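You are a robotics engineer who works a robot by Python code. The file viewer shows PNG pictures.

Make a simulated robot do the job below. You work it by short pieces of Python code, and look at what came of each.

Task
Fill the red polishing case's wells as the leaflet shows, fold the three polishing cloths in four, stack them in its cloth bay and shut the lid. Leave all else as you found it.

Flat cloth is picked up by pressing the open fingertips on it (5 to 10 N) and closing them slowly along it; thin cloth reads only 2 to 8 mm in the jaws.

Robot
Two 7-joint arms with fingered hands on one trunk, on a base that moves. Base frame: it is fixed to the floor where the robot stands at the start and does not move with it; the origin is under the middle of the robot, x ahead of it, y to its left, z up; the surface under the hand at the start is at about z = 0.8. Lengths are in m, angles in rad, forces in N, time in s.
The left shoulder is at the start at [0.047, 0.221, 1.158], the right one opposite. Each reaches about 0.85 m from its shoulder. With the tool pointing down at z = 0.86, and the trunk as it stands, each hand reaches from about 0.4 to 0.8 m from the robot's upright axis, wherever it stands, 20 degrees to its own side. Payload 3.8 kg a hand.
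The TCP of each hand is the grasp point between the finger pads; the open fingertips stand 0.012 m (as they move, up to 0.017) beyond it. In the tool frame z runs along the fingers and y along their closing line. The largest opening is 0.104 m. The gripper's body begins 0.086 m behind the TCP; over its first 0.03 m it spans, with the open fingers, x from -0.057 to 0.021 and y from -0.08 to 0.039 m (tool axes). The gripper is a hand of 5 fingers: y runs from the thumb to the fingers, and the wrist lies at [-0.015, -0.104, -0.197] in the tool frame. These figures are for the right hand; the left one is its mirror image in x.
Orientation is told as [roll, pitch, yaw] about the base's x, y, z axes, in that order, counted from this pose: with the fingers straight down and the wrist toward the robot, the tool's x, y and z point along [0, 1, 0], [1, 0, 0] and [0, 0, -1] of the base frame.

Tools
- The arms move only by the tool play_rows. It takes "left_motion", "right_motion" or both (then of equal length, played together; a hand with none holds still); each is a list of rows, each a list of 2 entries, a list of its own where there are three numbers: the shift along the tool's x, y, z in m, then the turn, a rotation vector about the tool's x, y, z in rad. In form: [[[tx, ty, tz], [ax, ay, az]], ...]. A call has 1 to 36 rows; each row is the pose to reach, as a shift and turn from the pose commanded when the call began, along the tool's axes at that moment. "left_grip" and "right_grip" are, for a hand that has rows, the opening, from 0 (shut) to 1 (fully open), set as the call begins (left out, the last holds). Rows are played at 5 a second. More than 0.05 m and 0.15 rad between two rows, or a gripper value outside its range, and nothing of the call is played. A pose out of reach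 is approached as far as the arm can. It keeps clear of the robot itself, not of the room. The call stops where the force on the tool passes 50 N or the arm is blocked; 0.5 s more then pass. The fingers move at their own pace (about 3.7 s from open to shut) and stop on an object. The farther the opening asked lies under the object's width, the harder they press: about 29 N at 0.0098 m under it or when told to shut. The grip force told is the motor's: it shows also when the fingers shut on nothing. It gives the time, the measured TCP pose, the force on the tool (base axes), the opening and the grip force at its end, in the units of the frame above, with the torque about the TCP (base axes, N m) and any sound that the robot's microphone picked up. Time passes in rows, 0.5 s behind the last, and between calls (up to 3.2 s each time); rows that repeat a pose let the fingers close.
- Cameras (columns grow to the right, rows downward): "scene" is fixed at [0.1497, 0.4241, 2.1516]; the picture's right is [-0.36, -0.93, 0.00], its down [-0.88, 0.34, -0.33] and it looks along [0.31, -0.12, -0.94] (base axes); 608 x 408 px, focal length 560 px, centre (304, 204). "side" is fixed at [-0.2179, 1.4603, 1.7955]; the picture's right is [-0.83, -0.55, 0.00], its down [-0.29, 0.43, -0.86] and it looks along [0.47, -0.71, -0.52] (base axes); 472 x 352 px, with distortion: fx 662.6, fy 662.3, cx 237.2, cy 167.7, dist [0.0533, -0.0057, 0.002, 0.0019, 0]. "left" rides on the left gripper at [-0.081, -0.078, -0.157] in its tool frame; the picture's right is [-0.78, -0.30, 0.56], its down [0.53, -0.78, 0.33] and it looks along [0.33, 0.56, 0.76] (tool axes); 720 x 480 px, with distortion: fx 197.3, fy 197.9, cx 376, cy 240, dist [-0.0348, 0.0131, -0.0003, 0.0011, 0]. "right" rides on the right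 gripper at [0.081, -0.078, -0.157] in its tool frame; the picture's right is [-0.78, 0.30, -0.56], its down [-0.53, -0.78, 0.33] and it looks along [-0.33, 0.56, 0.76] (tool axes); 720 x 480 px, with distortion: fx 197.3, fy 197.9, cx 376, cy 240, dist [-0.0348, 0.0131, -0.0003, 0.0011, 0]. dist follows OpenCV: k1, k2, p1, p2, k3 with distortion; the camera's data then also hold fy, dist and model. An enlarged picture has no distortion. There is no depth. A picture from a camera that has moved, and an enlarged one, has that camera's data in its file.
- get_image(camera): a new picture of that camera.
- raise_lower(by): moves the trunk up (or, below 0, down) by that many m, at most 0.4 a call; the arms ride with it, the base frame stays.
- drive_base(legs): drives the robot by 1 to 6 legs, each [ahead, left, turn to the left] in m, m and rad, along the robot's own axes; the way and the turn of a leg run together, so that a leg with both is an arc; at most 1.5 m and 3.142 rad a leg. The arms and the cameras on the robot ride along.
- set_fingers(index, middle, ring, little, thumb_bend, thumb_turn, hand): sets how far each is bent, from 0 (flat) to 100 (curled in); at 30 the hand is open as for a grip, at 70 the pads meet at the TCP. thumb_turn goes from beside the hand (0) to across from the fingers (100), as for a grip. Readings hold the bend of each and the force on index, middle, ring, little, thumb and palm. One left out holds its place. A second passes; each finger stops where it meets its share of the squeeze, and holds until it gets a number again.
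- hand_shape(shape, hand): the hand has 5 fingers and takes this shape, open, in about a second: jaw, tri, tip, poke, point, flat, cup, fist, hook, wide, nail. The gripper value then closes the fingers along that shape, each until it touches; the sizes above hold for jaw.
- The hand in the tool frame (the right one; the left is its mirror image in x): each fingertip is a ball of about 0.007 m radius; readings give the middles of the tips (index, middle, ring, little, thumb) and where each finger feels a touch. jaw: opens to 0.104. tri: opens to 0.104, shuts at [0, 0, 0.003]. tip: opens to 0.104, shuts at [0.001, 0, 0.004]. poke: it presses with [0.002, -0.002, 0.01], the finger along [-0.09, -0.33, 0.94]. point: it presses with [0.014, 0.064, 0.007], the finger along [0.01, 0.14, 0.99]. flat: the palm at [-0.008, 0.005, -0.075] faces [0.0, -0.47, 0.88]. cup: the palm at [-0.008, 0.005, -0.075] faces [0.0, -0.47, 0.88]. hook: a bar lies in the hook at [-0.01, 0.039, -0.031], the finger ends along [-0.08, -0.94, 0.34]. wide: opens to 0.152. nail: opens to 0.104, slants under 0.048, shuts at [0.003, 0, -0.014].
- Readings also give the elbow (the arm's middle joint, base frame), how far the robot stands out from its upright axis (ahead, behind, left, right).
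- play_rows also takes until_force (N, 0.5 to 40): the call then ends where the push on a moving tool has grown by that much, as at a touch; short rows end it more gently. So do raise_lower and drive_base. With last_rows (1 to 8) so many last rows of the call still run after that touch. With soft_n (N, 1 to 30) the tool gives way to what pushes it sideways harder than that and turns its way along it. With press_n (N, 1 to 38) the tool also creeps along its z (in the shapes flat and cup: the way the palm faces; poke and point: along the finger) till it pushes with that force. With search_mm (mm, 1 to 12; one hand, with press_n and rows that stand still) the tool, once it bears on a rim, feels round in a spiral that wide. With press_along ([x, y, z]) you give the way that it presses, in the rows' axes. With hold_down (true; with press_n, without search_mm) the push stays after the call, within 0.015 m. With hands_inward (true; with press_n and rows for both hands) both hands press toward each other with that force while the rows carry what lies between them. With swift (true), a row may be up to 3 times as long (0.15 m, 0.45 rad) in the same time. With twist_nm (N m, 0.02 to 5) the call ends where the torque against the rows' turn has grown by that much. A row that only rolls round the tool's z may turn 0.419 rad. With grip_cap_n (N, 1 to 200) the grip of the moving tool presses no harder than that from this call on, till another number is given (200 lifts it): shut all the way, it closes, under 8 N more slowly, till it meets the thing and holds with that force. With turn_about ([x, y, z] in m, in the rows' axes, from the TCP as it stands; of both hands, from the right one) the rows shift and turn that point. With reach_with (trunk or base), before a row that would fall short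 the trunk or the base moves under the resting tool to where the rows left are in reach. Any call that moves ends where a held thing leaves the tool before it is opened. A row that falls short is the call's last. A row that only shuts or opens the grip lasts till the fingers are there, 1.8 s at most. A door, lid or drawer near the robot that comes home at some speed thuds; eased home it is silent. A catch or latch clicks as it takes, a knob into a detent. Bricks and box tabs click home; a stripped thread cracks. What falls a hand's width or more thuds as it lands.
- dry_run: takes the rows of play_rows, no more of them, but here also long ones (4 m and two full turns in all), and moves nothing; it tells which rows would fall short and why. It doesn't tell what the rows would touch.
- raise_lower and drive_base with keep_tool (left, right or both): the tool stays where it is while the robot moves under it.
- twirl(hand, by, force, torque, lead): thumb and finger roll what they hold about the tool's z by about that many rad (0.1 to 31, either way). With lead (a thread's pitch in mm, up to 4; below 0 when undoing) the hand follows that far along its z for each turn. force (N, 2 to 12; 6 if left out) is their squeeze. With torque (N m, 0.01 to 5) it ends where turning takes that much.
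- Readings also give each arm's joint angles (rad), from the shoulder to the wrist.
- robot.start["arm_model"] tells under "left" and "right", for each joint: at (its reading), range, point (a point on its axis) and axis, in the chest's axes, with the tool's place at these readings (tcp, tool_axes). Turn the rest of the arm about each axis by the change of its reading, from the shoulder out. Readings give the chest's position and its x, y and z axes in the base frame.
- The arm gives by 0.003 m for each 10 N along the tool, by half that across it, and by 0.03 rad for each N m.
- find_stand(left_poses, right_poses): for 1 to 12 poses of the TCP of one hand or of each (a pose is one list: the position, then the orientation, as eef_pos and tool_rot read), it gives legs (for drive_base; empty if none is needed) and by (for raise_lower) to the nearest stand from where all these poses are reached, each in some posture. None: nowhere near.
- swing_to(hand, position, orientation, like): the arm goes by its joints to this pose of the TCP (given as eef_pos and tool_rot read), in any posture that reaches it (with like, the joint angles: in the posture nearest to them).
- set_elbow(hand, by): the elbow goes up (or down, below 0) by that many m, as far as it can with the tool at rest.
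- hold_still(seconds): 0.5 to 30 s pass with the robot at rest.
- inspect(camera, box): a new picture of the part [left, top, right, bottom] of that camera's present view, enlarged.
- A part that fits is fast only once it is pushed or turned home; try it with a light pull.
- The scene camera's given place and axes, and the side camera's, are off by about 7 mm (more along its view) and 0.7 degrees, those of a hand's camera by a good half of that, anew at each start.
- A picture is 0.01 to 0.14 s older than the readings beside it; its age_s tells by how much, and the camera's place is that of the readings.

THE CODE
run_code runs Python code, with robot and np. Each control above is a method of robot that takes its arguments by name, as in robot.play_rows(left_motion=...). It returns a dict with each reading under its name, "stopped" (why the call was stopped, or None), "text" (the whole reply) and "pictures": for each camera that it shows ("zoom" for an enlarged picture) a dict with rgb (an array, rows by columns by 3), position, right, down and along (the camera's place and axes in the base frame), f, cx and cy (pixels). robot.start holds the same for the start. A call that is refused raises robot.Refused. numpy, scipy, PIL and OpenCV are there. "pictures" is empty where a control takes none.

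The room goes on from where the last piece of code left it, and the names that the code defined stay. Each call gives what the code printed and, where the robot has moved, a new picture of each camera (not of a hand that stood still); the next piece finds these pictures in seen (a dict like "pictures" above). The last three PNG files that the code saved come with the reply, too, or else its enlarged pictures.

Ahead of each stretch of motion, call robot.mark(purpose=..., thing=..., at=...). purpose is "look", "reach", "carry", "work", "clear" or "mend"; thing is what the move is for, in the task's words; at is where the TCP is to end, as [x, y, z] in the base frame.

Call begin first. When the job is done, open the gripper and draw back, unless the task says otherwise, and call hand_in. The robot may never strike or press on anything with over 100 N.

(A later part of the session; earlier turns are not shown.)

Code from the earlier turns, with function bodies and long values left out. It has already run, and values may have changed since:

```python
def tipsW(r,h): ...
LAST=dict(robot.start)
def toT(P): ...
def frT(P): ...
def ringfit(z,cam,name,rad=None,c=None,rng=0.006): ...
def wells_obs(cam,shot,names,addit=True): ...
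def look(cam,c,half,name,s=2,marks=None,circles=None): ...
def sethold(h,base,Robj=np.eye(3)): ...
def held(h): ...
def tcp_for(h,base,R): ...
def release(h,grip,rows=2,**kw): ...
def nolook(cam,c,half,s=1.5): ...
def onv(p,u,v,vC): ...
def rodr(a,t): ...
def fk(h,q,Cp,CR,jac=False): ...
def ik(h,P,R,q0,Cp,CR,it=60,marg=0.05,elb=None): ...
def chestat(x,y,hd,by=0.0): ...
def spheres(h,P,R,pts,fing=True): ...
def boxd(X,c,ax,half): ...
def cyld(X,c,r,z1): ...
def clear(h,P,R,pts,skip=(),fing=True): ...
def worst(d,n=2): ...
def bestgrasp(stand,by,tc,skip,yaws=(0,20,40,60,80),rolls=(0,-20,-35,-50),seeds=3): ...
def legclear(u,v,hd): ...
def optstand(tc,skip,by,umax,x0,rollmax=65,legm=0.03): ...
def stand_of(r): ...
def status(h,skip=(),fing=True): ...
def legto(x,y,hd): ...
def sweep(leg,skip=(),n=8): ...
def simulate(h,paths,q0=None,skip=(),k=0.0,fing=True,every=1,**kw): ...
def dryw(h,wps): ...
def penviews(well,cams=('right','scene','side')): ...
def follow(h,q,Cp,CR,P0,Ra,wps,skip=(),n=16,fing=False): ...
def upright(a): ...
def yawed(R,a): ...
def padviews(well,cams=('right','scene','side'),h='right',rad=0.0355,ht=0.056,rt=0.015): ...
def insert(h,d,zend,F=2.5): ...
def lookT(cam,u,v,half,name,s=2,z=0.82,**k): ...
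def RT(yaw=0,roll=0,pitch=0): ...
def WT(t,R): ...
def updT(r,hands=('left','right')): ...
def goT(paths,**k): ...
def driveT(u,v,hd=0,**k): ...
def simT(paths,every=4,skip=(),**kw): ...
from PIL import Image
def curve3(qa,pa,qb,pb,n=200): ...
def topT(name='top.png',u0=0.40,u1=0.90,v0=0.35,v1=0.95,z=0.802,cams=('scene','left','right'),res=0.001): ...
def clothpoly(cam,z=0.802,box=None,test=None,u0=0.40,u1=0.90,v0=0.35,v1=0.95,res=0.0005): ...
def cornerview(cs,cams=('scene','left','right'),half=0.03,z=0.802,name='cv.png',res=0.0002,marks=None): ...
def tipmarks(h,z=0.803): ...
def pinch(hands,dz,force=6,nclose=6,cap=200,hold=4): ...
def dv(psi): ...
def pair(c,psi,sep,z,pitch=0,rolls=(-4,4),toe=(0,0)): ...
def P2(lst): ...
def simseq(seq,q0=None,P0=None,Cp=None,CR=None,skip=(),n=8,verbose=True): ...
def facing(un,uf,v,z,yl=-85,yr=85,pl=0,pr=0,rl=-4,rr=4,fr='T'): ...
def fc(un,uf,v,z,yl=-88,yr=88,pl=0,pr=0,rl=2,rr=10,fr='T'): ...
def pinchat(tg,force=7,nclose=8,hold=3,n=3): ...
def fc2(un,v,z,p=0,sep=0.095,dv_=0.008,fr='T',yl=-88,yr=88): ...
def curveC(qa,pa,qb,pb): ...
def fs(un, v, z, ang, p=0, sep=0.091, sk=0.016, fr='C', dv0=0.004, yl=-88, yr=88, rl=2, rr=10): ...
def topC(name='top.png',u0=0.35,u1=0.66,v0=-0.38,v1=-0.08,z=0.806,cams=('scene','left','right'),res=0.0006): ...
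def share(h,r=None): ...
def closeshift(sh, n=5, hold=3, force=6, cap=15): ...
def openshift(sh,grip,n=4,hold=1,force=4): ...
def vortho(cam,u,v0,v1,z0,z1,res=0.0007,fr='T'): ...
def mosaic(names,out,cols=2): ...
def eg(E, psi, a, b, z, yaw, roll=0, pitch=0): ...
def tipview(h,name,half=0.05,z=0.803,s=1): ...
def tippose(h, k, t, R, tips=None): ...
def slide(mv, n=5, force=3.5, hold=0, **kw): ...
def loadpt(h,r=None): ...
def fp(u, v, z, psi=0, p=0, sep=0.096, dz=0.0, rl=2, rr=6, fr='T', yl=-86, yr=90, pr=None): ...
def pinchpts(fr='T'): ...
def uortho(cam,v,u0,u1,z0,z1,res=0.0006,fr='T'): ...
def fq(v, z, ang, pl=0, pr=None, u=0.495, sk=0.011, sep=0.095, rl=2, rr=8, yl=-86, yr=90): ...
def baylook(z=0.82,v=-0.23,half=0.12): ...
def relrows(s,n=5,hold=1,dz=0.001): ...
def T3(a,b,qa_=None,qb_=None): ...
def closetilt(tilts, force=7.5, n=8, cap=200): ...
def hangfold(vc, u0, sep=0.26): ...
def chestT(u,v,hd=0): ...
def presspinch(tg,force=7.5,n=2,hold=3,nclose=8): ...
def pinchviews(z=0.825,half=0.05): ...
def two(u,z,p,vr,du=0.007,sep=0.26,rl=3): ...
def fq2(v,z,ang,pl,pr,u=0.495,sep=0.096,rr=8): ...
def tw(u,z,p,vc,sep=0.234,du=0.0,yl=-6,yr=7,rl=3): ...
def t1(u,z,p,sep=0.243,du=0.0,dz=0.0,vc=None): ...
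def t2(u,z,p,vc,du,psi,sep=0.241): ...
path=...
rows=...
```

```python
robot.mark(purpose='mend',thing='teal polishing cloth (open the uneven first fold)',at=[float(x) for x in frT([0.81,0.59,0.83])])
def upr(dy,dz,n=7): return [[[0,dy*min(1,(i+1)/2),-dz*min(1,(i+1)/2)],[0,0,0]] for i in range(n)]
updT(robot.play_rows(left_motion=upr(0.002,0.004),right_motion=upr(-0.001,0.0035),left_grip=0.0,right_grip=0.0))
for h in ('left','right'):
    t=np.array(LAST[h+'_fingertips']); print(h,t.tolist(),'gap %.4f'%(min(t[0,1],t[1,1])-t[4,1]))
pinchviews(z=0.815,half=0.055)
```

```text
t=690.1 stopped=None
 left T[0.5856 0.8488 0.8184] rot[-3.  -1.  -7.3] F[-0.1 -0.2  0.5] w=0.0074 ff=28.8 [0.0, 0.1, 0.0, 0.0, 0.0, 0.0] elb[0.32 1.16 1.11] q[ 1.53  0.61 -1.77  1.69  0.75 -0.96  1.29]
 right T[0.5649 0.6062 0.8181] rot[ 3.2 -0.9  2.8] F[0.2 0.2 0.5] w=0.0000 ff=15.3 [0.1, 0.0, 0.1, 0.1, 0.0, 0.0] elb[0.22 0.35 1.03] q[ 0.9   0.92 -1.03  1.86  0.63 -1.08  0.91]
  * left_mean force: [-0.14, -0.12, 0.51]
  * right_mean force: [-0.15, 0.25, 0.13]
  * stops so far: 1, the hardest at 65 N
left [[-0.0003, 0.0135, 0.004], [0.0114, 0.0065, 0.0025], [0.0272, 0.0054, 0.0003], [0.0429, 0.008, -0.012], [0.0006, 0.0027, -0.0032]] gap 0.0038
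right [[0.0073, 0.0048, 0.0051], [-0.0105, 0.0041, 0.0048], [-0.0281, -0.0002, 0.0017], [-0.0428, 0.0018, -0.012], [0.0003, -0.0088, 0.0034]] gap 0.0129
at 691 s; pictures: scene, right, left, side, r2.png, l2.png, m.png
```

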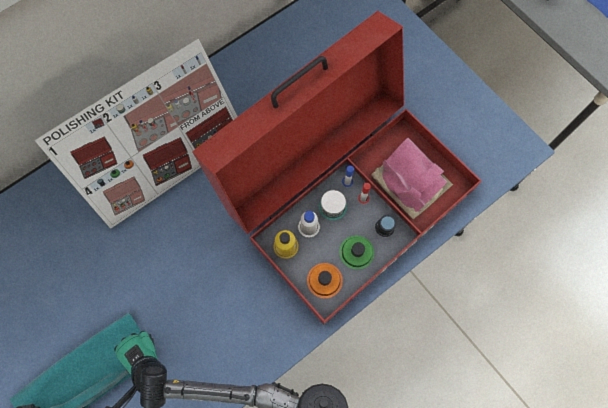

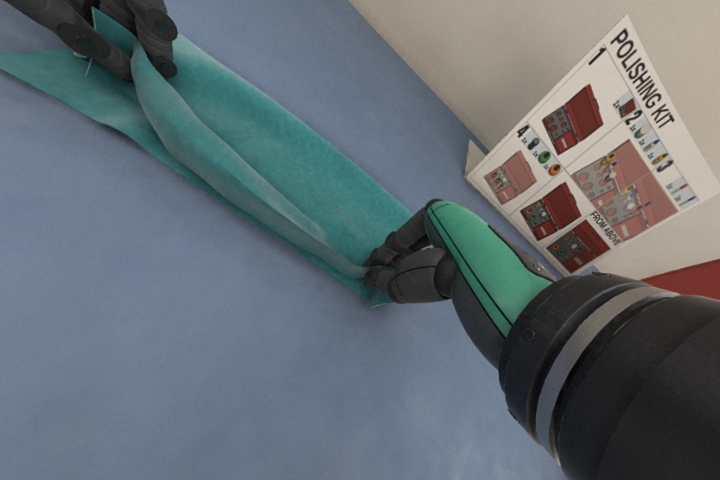

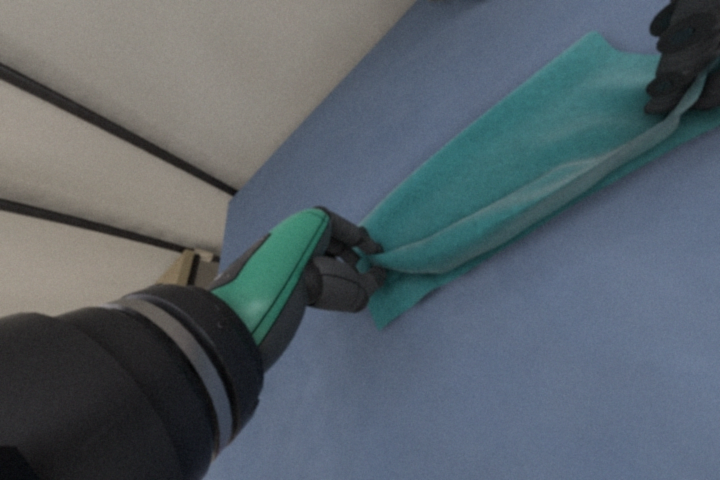

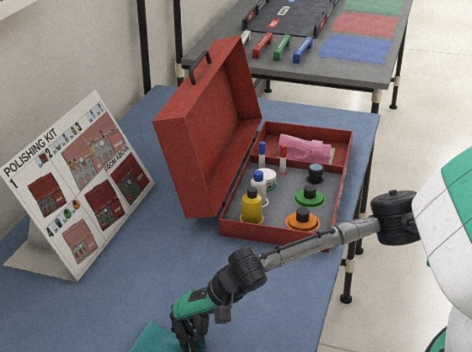

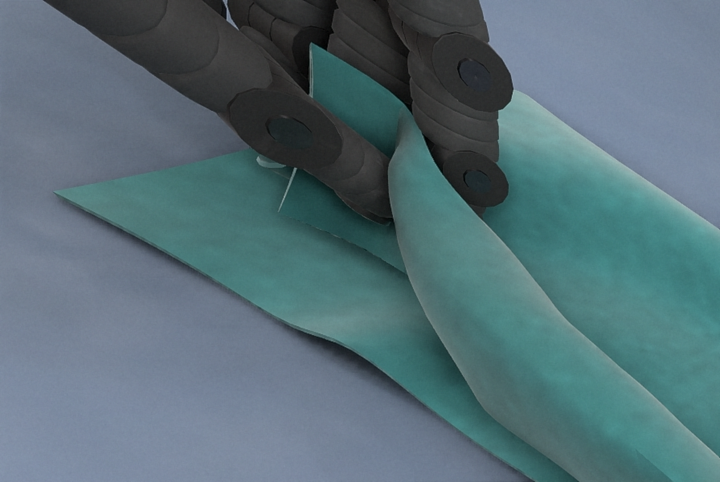

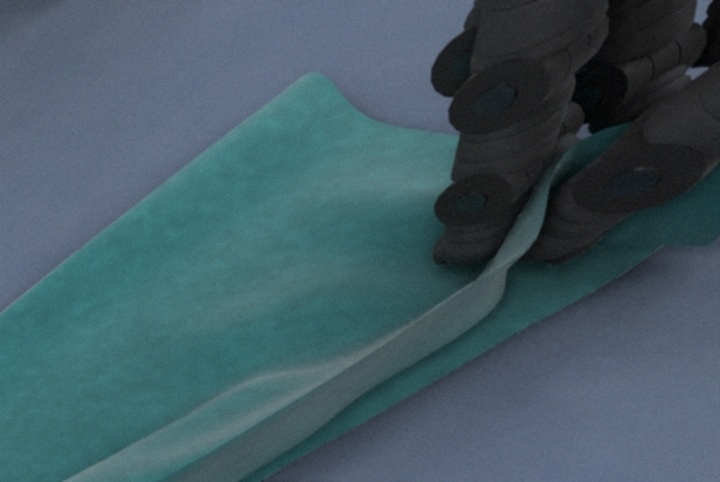

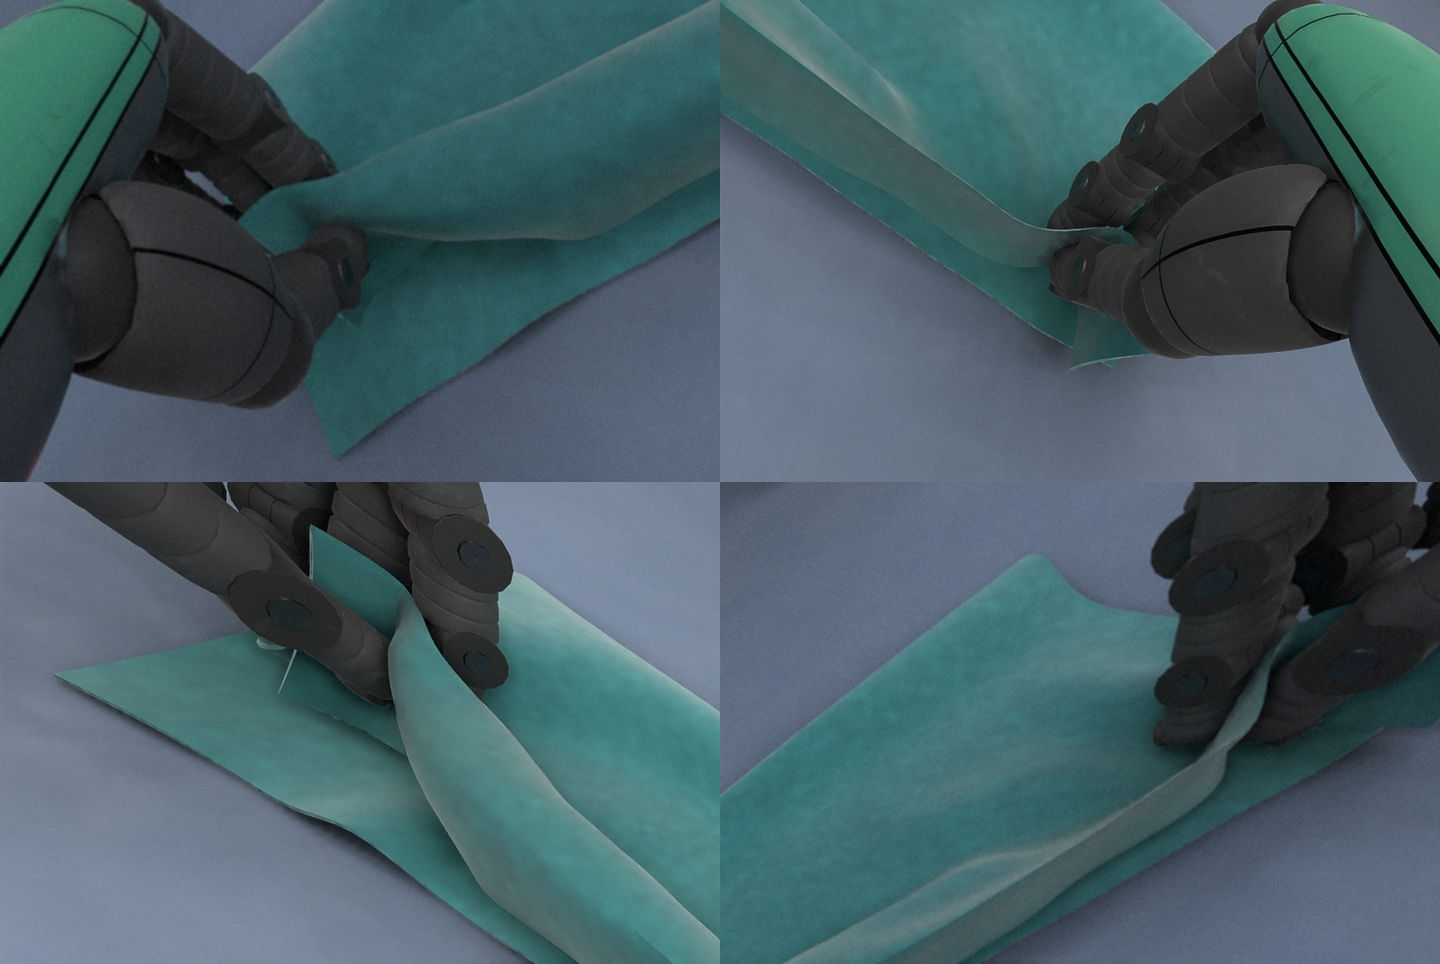

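```python
def t3(u,z,p,vc,du=0.02,sep=0.241): return (WT([u+du,vc+sep/2,z],RT(-7,-3,p)),WT([u,vc-sep/2,z],RT(3,3,p)))
path=[t3(0.575,0.85,0,0.727),t3(0.63,0.885,2,0.723)]
goT(P2(path),step=0.02)
driveT(0.122,0.783)
a=toT(LAST['left_eef_pos']); b=toT(LAST['right_eef_pos'])
topT('top.png',0.50,0.85,0.50,0.92,z=0.802,res=0.0008)
```

```text
t=693.1 stopped=None
 left T[0.6501 0.8433 0.8852] rot[-3.2  2.1 -6.8] F[-0.2 -0.2  0.4] w=0.0023 ff=28.8 [0.0, 0.1, 0.1, 0.0, 0.0, 0.0] elb[0.34 1.12 1.14] q[ 1.64  0.48 -1.68  1.4   1.06 -0.99  1.  ]
 right T[0.6304 0.6028 0.8845] rot[3.2 1.9 3.1] F[-0.1  0.6  0. ] w=0.0000 ff=29.0 [0.0, 0.0, 0.1, 0.0, 0.0, 0.1] elb[0.26 0.39 1.04] q[ 1.1   0.76 -0.97  1.61  0.82 -1.21  0.68]
  * stops so far: 1, the hardest at 65 N
t=695.1 stopped=None
 left T[0.7521 0.8371 0.8842] rot[-3.   2.3 -7.1] F[-0.  -0.1 -0.1] w=0.0023 ff=29.4 [0.0, 0.0, 0.0, 0.1, 0.0, 0.1] elb[0.44 1.12 1.14] q[ 1.64  0.48 -1.68  1.4   1.06 -1.    1.  ]
 right T[0.7318 0.5962 0.8836] rot[2.8 2.3 3. ] F[0.2 0.4 0. ] w=0.0000 ff=28.6 [0.0, 0.0, 0.0, 0.0, 0.1, 0.1] elb[0.37 0.38 1.04] q[ 1.1   0.76 -0.97  1.61  0.82 -1.22  0.68]
  * stops so far: 1, the hardest at 65 N
base [0.1209 0.7854] 0.051184499767706816
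at 695 s; pictures: scene, right, left, side, top.png
```

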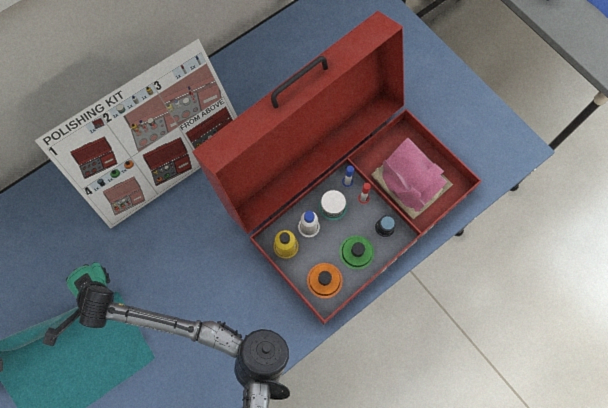

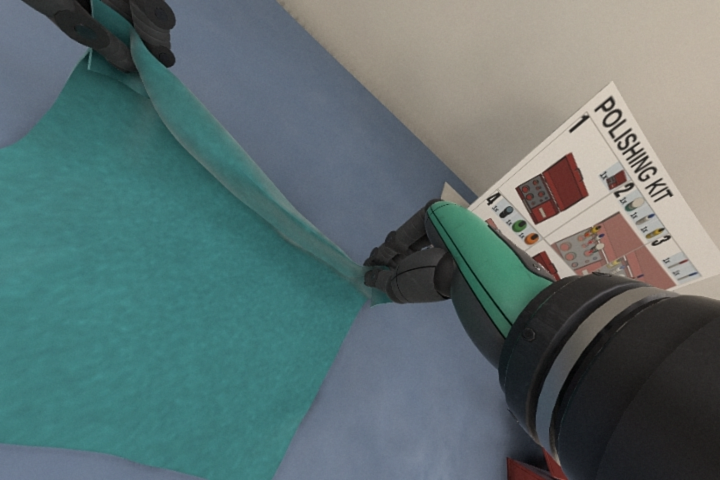

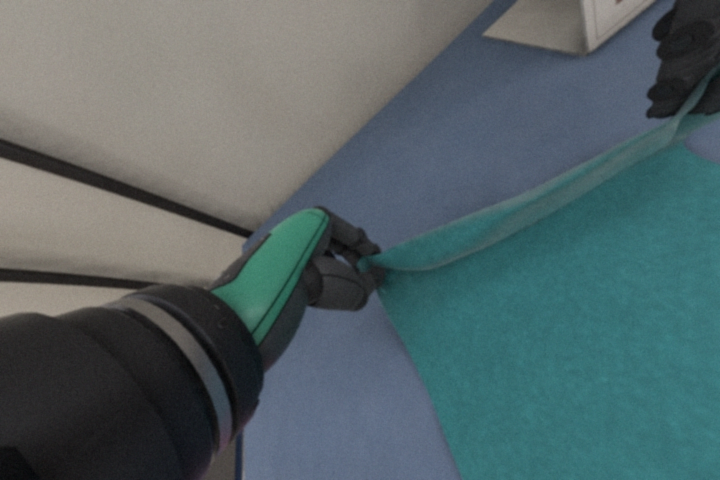

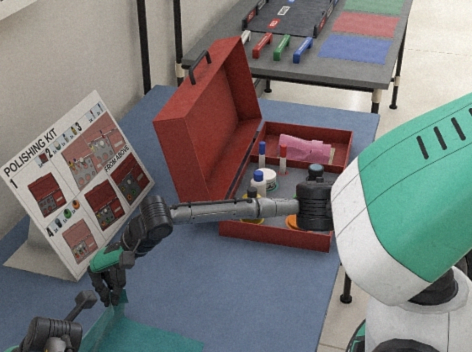

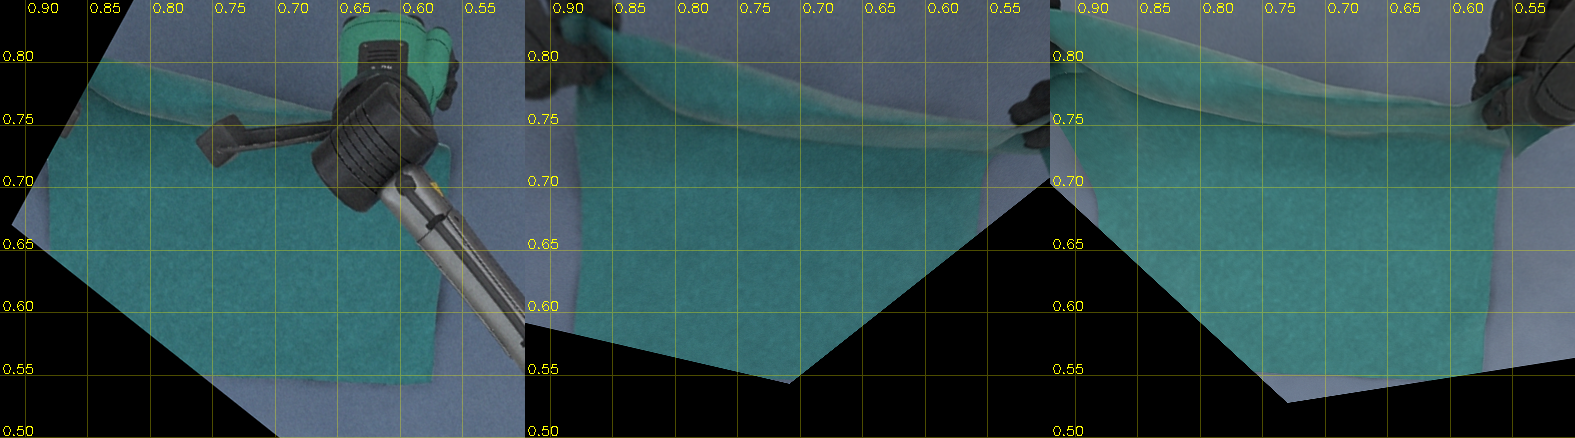

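```python
path=[t3(0.77,0.858,0,0.714,0.018),t3(0.797,0.826,-4,0.712,0.016)]
simT(P2(path),step=0.02)
goT(P2(path),step=0.02)
rows=[[[0,0.012*min(1,(i+1)/5),0],[0,0,0]] for i in range(6)]
updT(robot.play_rows(left_motion=rows,right_motion=rows,left_grip=0.37,right_grip=0.37))
topT('top.png',0.50,0.90,0.50,0.92,z=0.802,res=0.0008)
pinchviews(z=0.812,half=0.065)
Image.open('top.png').save('top2.png')
```

```text
sim rows 8 err 0.000 room (0.075, 'left', 7, 'table', 'hand') hands (0.049, 0, 'cam', 'cam') {'left': array([ 1.52,  0.32, -1.71,  1.06,  0.96, -0.76,  0.96]), 'right': array([ 1.08,  0.61, -1.01,  1.29,  0.71, -0.94,  0.6 ])}
t=697.6 stopped=None
 left T[0.812  0.8321 0.827 ] rot[-3.1 -4.  -6.8] F[-0.4  0.1  0.4] w=0.0021 ff=29.2 [0.0, 0.0, 0.0, 0.0, 0.1, 0.0] elb[0.45 1.07 1.1 ] q[ 1.5   0.32 -1.69  1.06  0.95 -0.77  0.96]
 right T[0.7959 0.5915 0.8271] rot[ 3.  -4.1  2.9] F[-0.3  0.3  0.3] w=0.0000 ff=28.6 [0.0, 0.0, 0.1, 0.0, 0.1, 0.1] elb[0.38 0.42 1.02] q[ 1.08  0.61 -0.99  1.3   0.71 -0.95  0.6 ]
  * stops so far: 1, the hardest at 65 N
t=699.5 stopped=None
 left T[0.8244 0.8316 0.8273] rot[-3.2 -4.  -6.8] F[-0.3 -0.   0.2] w=0.0391 ff=0.1 [0.0, 0.0, 0.1, 0.0, 0.1, 0.0] elb[0.45 1.06 1.1 ] q[ 1.5   0.28 -1.67  0.97  0.99 -0.75  0.89]
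 right T[0.808  0.5919 0.828 ] rot[ 3.  -4.2  2.7] F[-0.1  0.3  0.2] w=0.0386 ff=0.1 [0.0, 0.1, 0.0, 0.0, 0.0, 0.0] elb[0.39 0.43 1.02] q[ 1.1   0.57 -0.99  1.22  0.72 -0.93  0.56]
  * stops so far: 1, the hardest at 65 N
at 700 s; pictures: scene, right, left, side, l2.png, m.png, top2.png
```

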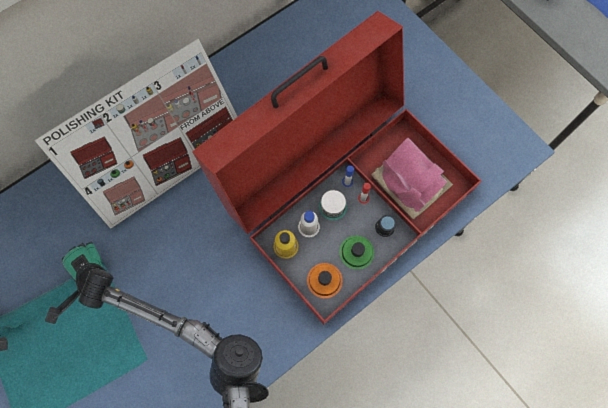

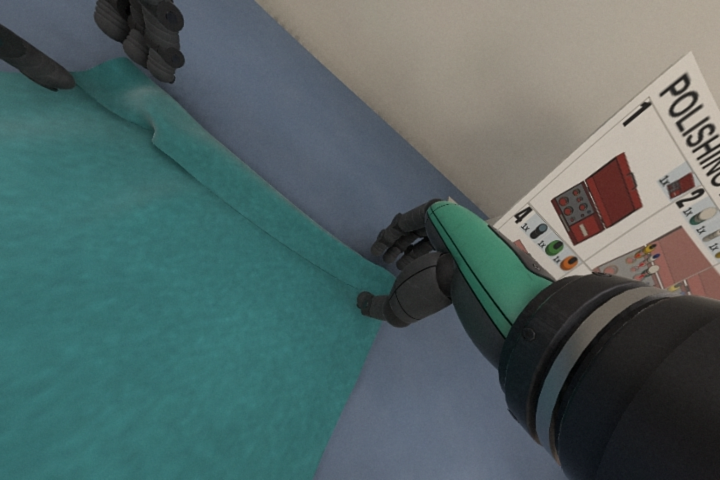

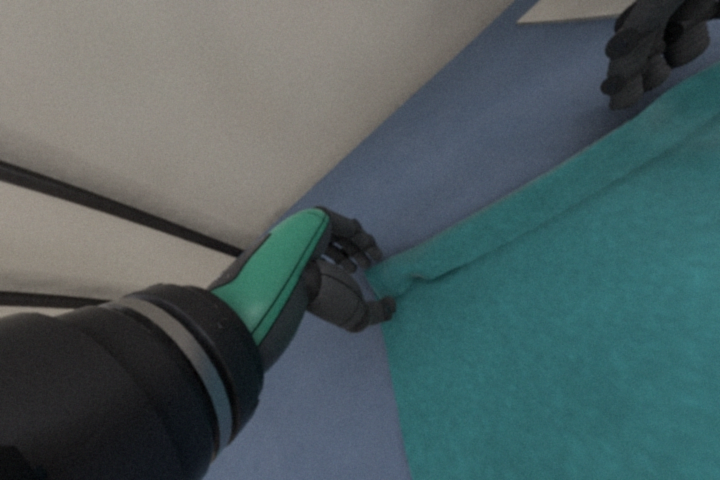

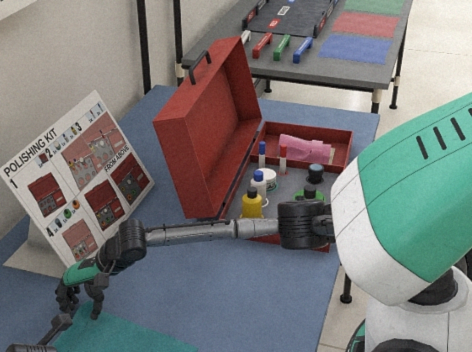

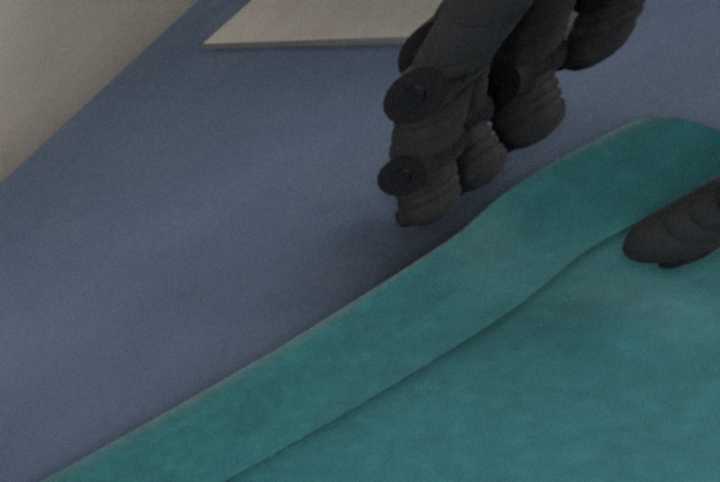

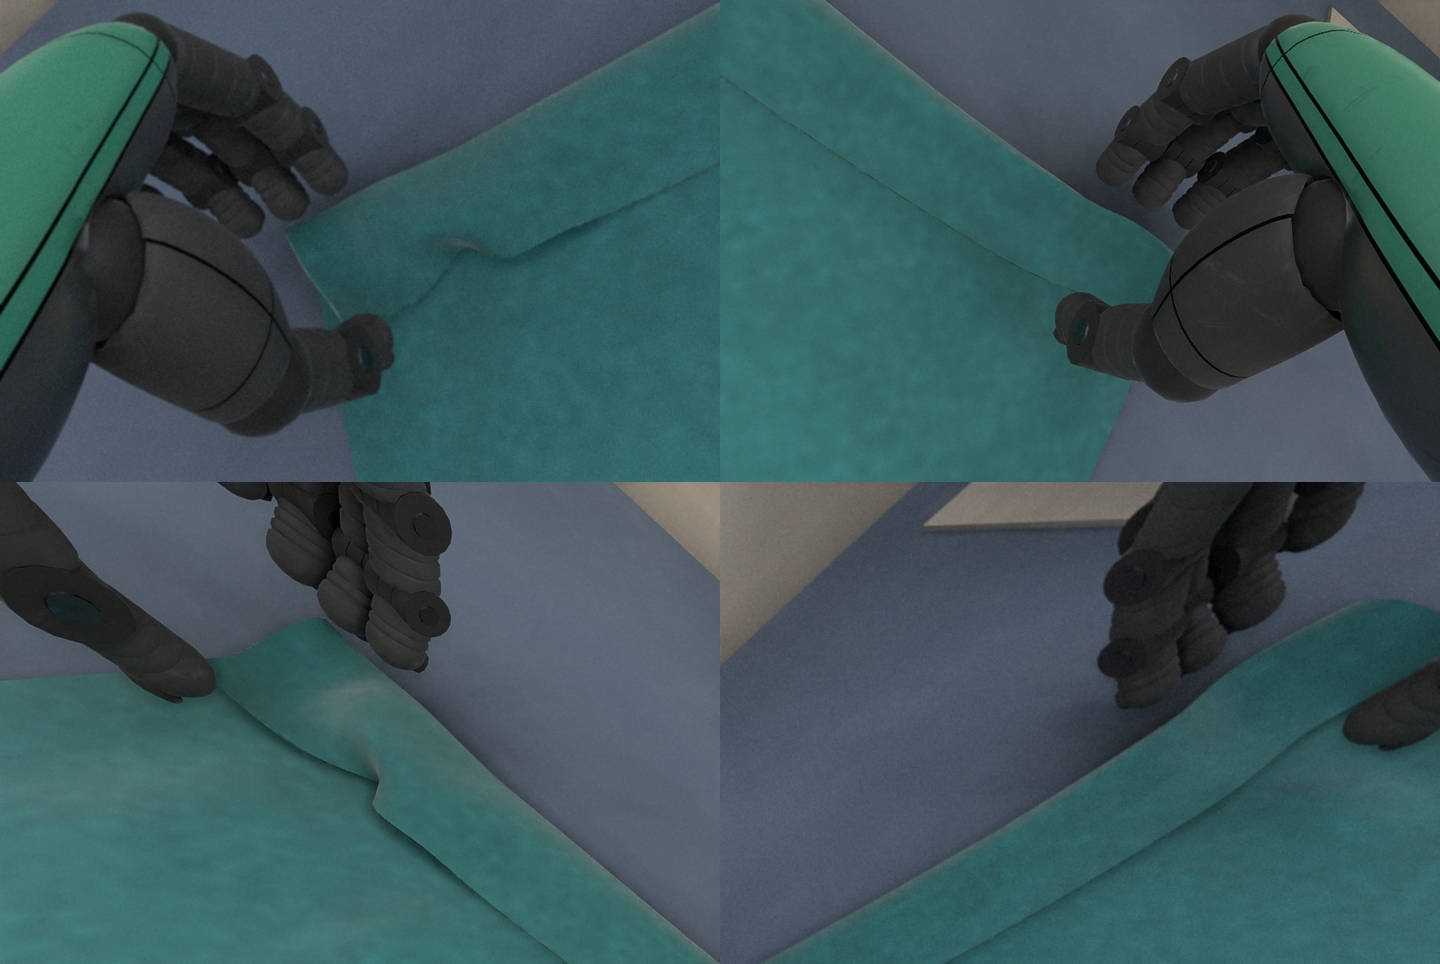

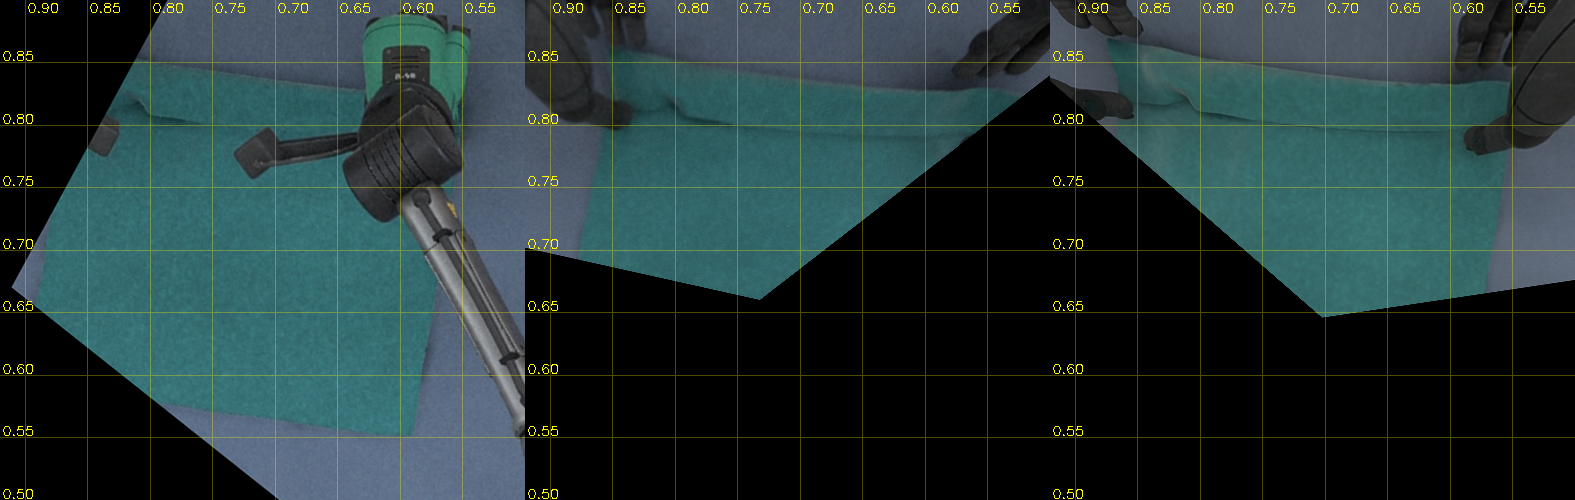

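```python
robot.mark(purpose='reach',thing='teal polishing cloth (its middle line)',at=[float(x) for x in frT([0.707,0.589,0.815])])
gl=WT([0.7435,0.847,0.83],RT(-8,-1.5,-0.5)); gr=WT([0.707,0.589,0.83],RT(-8,1.5,-0.5))
path={'left':[WT([0.80,0.836,0.848],RT(-7,-2,-2)),gl],'right':[WT([0.78,0.591,0.848],RT(0,2,-2)),gr]}
goT(path,step=0.03,left_grip=0.38,right_grip=0.38)
tipview('left','l.png',half=0.05,z=0.802); tipview('right','r.png',half=0.05,z=0.802)
mosaic(['l.png','r.png'],'m.png')
topT('top.png',0.50,0.90,0.50,0.95,z=0.802,res=0.0008)
for h in ('left','right'): print(h,np.round(toT(tipsW(LAST,h)),4)[[0,1,4]])
```

```text
t=701.5 stopped=None
 left T[0.7438 0.8471 0.831 ] rot[-1.5 -0.8 -7.9] F[-0.2  0.1  0.3] w=0.0401 ff=0.0 [0.0, 0.0, 0.1, 0.0, 0.1, 0.0] elb[0.43 1.12 1.11] q[ 1.54  0.51 -1.73  1.44  0.88 -0.91  1.1 ]
 right T[0.7072 0.5892 0.8302] rot[ 1.7 -0.6 -8.1] F[-0.1  0.3  0. ] w=0.0391 ff=0.0 [0.1, 0.1, 0.0, 0.1, 0.1, 0.0] elb[0.34 0.38 1.02] q[ 0.96  0.78 -1.    1.71  0.56 -1.22  0.99]
  * stops so far: 1, the hardest at 65 N
left [[0.7696 0.8376 0.8276]
 [0.7722 0.8533 0.8278]
 [0.7158 0.8506 0.8277]]
right [[0.7353 0.5912 0.8269]
 [0.7318 0.5742 0.8263]
 [0.6809 0.5939 0.8269]]
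at 701 s; pictures: scene, right, left, side, r.png, m.png, top.png
```

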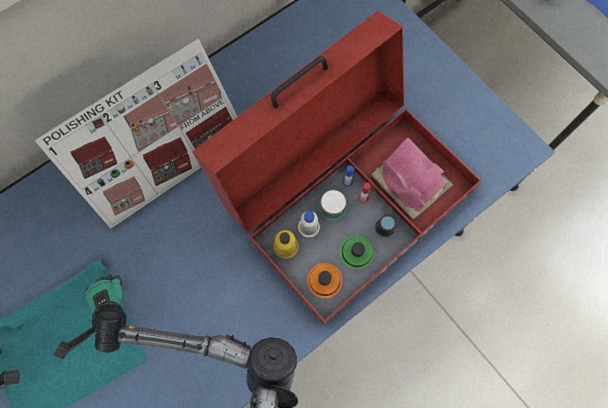

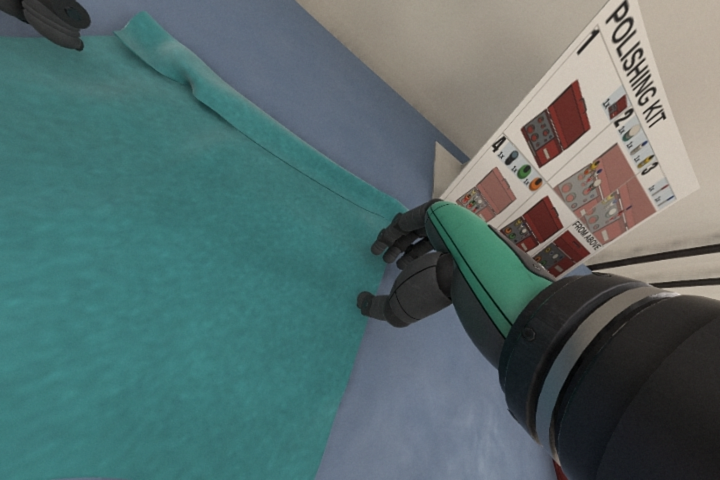

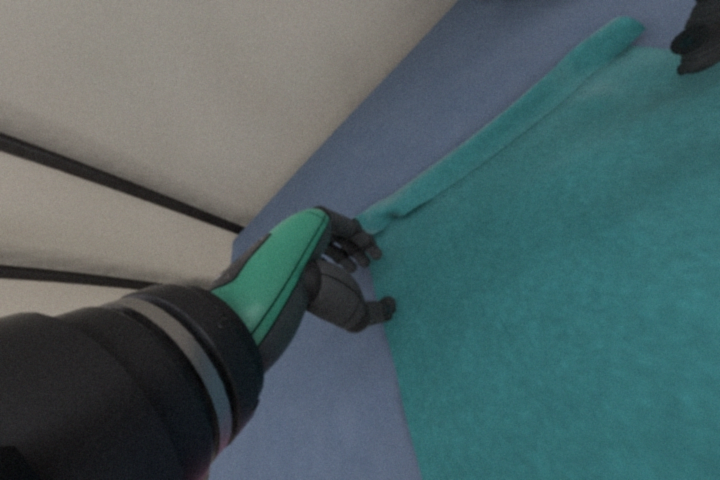

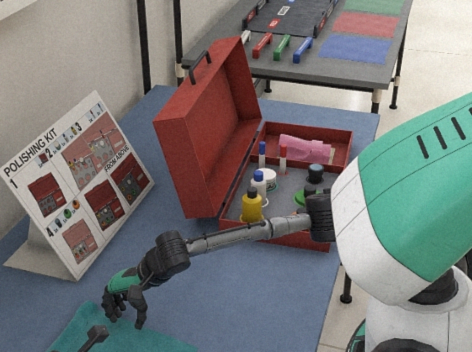

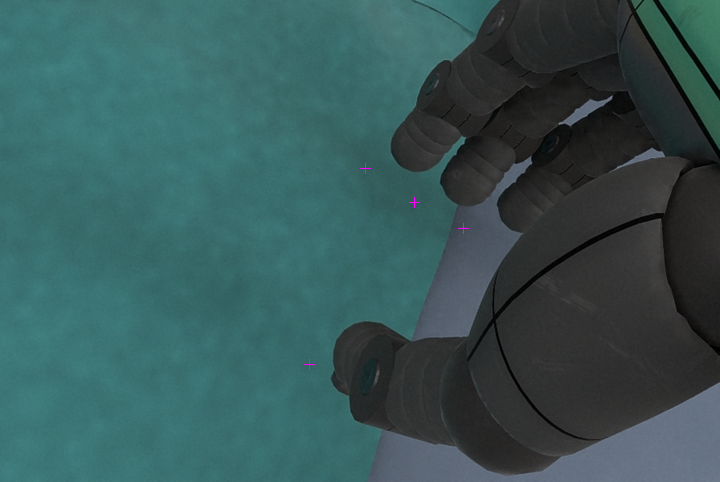

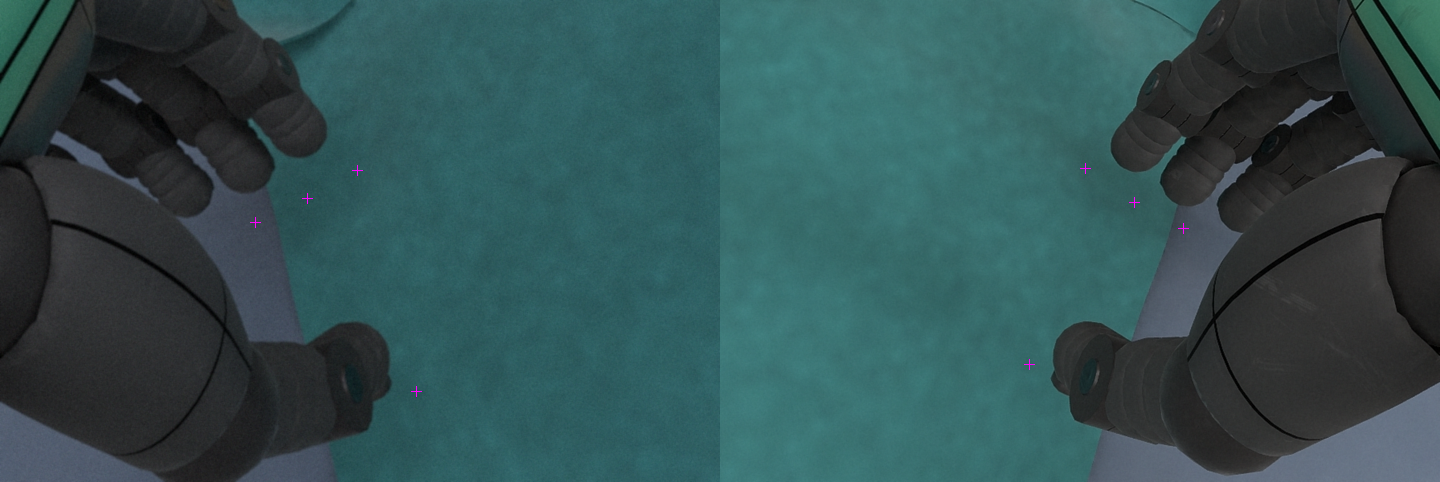

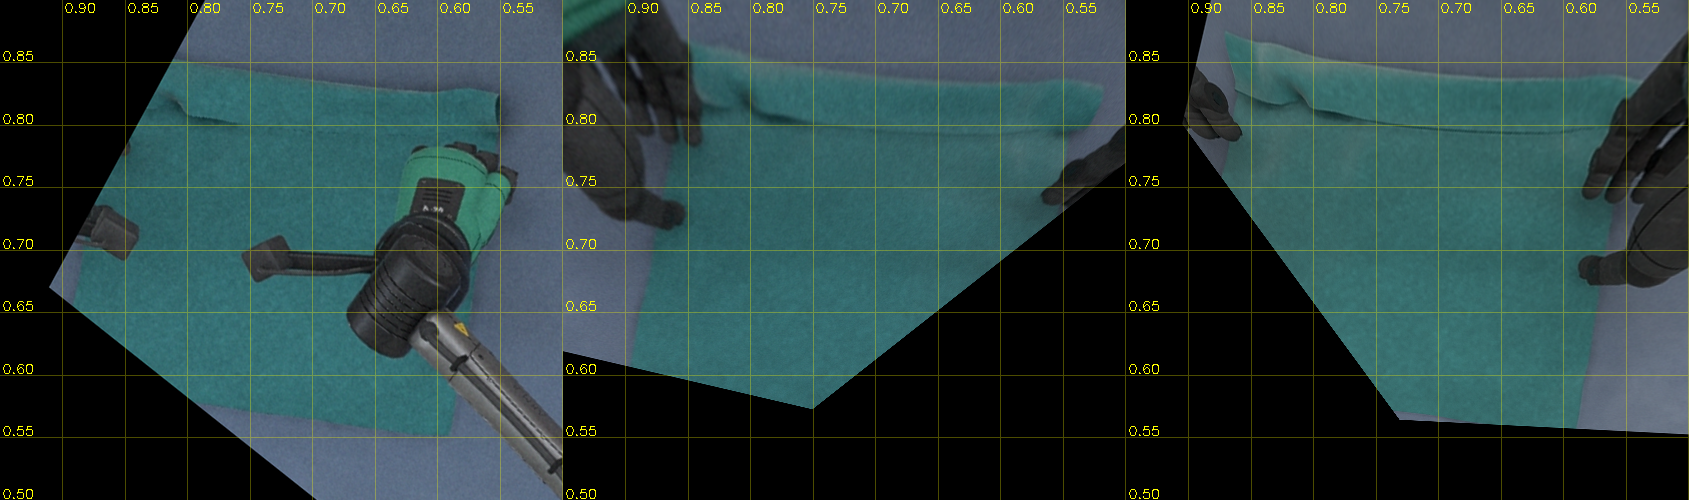

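```python
gl=WT([0.7425,0.845,0.8165],RT(-8,-1.5,-0.3)); gr=WT([0.7075,0.5895,0.8165],RT(-8,1.3,-0.3))
presspinch({'left':gl,'right':gr},force=7.5,n=2,hold=3,nclose=9)
pinchviews(z=0.815,half=0.05)
```

```text
t=703.0 stopped=None
 left T[0.7421 0.8445 0.813 ] rot[-1.3 -0.4 -7.9] F[-0.3  0.1  8.5] w=0.0412 ff=0.1 [0.0, 0.0, 0.0, 0.0, 0.0, 0.0] elb[0.43 1.12 1.1 ] q[ 1.51  0.48 -1.73  1.4   0.86 -0.89  1.1 ]
 right T[0.7073 0.5902 0.8136] rot[ 1.3 -0.6 -7.6] F[-0.1 -0.1  8.1] w=0.0397 ff=0.1 [0.0, 0.0, 0.0, 0.0, 0.0, 0.0] elb[0.34 0.38 1.01] q[ 0.94  0.76 -1.01  1.68  0.53 -1.19  0.98]
  * left_mean force: [-0.31, -0.04, 8.08]
  * right_mean force: [-0.18, -0.05, 7.75]
  * stops so far: 1, the hardest at 65 N
left Fz 8.5  load at x 0.0050 y -0.0156  finger share 0.22
right Fz 8.1  load at x -0.0132 y -0.0043  finger share 0.43
{'left': (0.4438720627909356, -0.4561279372090644), 'right': (-0.023000919849300597, -0.9230009198493007)}
t=705.3 stopped=None
 left T[0.7429 0.8437 0.8141] rot[-1.4 -0.7 -7.9] F[-1.7  0.2  9. ] w=0.0000 ff=29.8 [0.0, 0.1, 0.1, 0.0, 0.6, 0.1] elb[0.43 1.12 1.1 ] q[ 1.51  0.48 -1.73  1.4   0.85 -0.89  1.1 ]
 right T[0.7067 0.5909 0.8147] rot[ 1.2 -0.9 -7.6] F[0.2 2.1 6.4] w=0.0000 ff=28.5 [0.0, 0.0, 0.0, 0.0, 0.1, 0.1] elb[0.34 0.38 1.01] q[ 0.94  0.77 -1.01  1.69  0.52 -1.19  0.99]
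  * left_mean force: [-0.82, -0.54, 8.52]
  * left_touch: [None, None, None, None, [-0.0025, -0.0142, 0.013]]
  * right_mean force: [-0.69, 1.43, 7.48]
  * stops so far: 1, the hardest at 65 N
left [[-0.0066, 0.0034, 0.0035], [0.0108, 0.0034, 0.0049], [0.0266, 0.0001, -0.0008], [0.0414, 0.0015, -0.0123], [0.0012, -0.0113, 0.0039]] gap 0.0147
right [[0.0061, 0.0033, 0.0036], [-0.0123, 0.0003, 0.0027], [-0.028, -0.0011, 0.0012], [-0.0429, 0.0019, -0.0119], [0.0001, -0.0097, 0.0035]] gap 0.0100
at 706 s; pictures: scene, right, left, side, r2.png, l2.png, m.png
```

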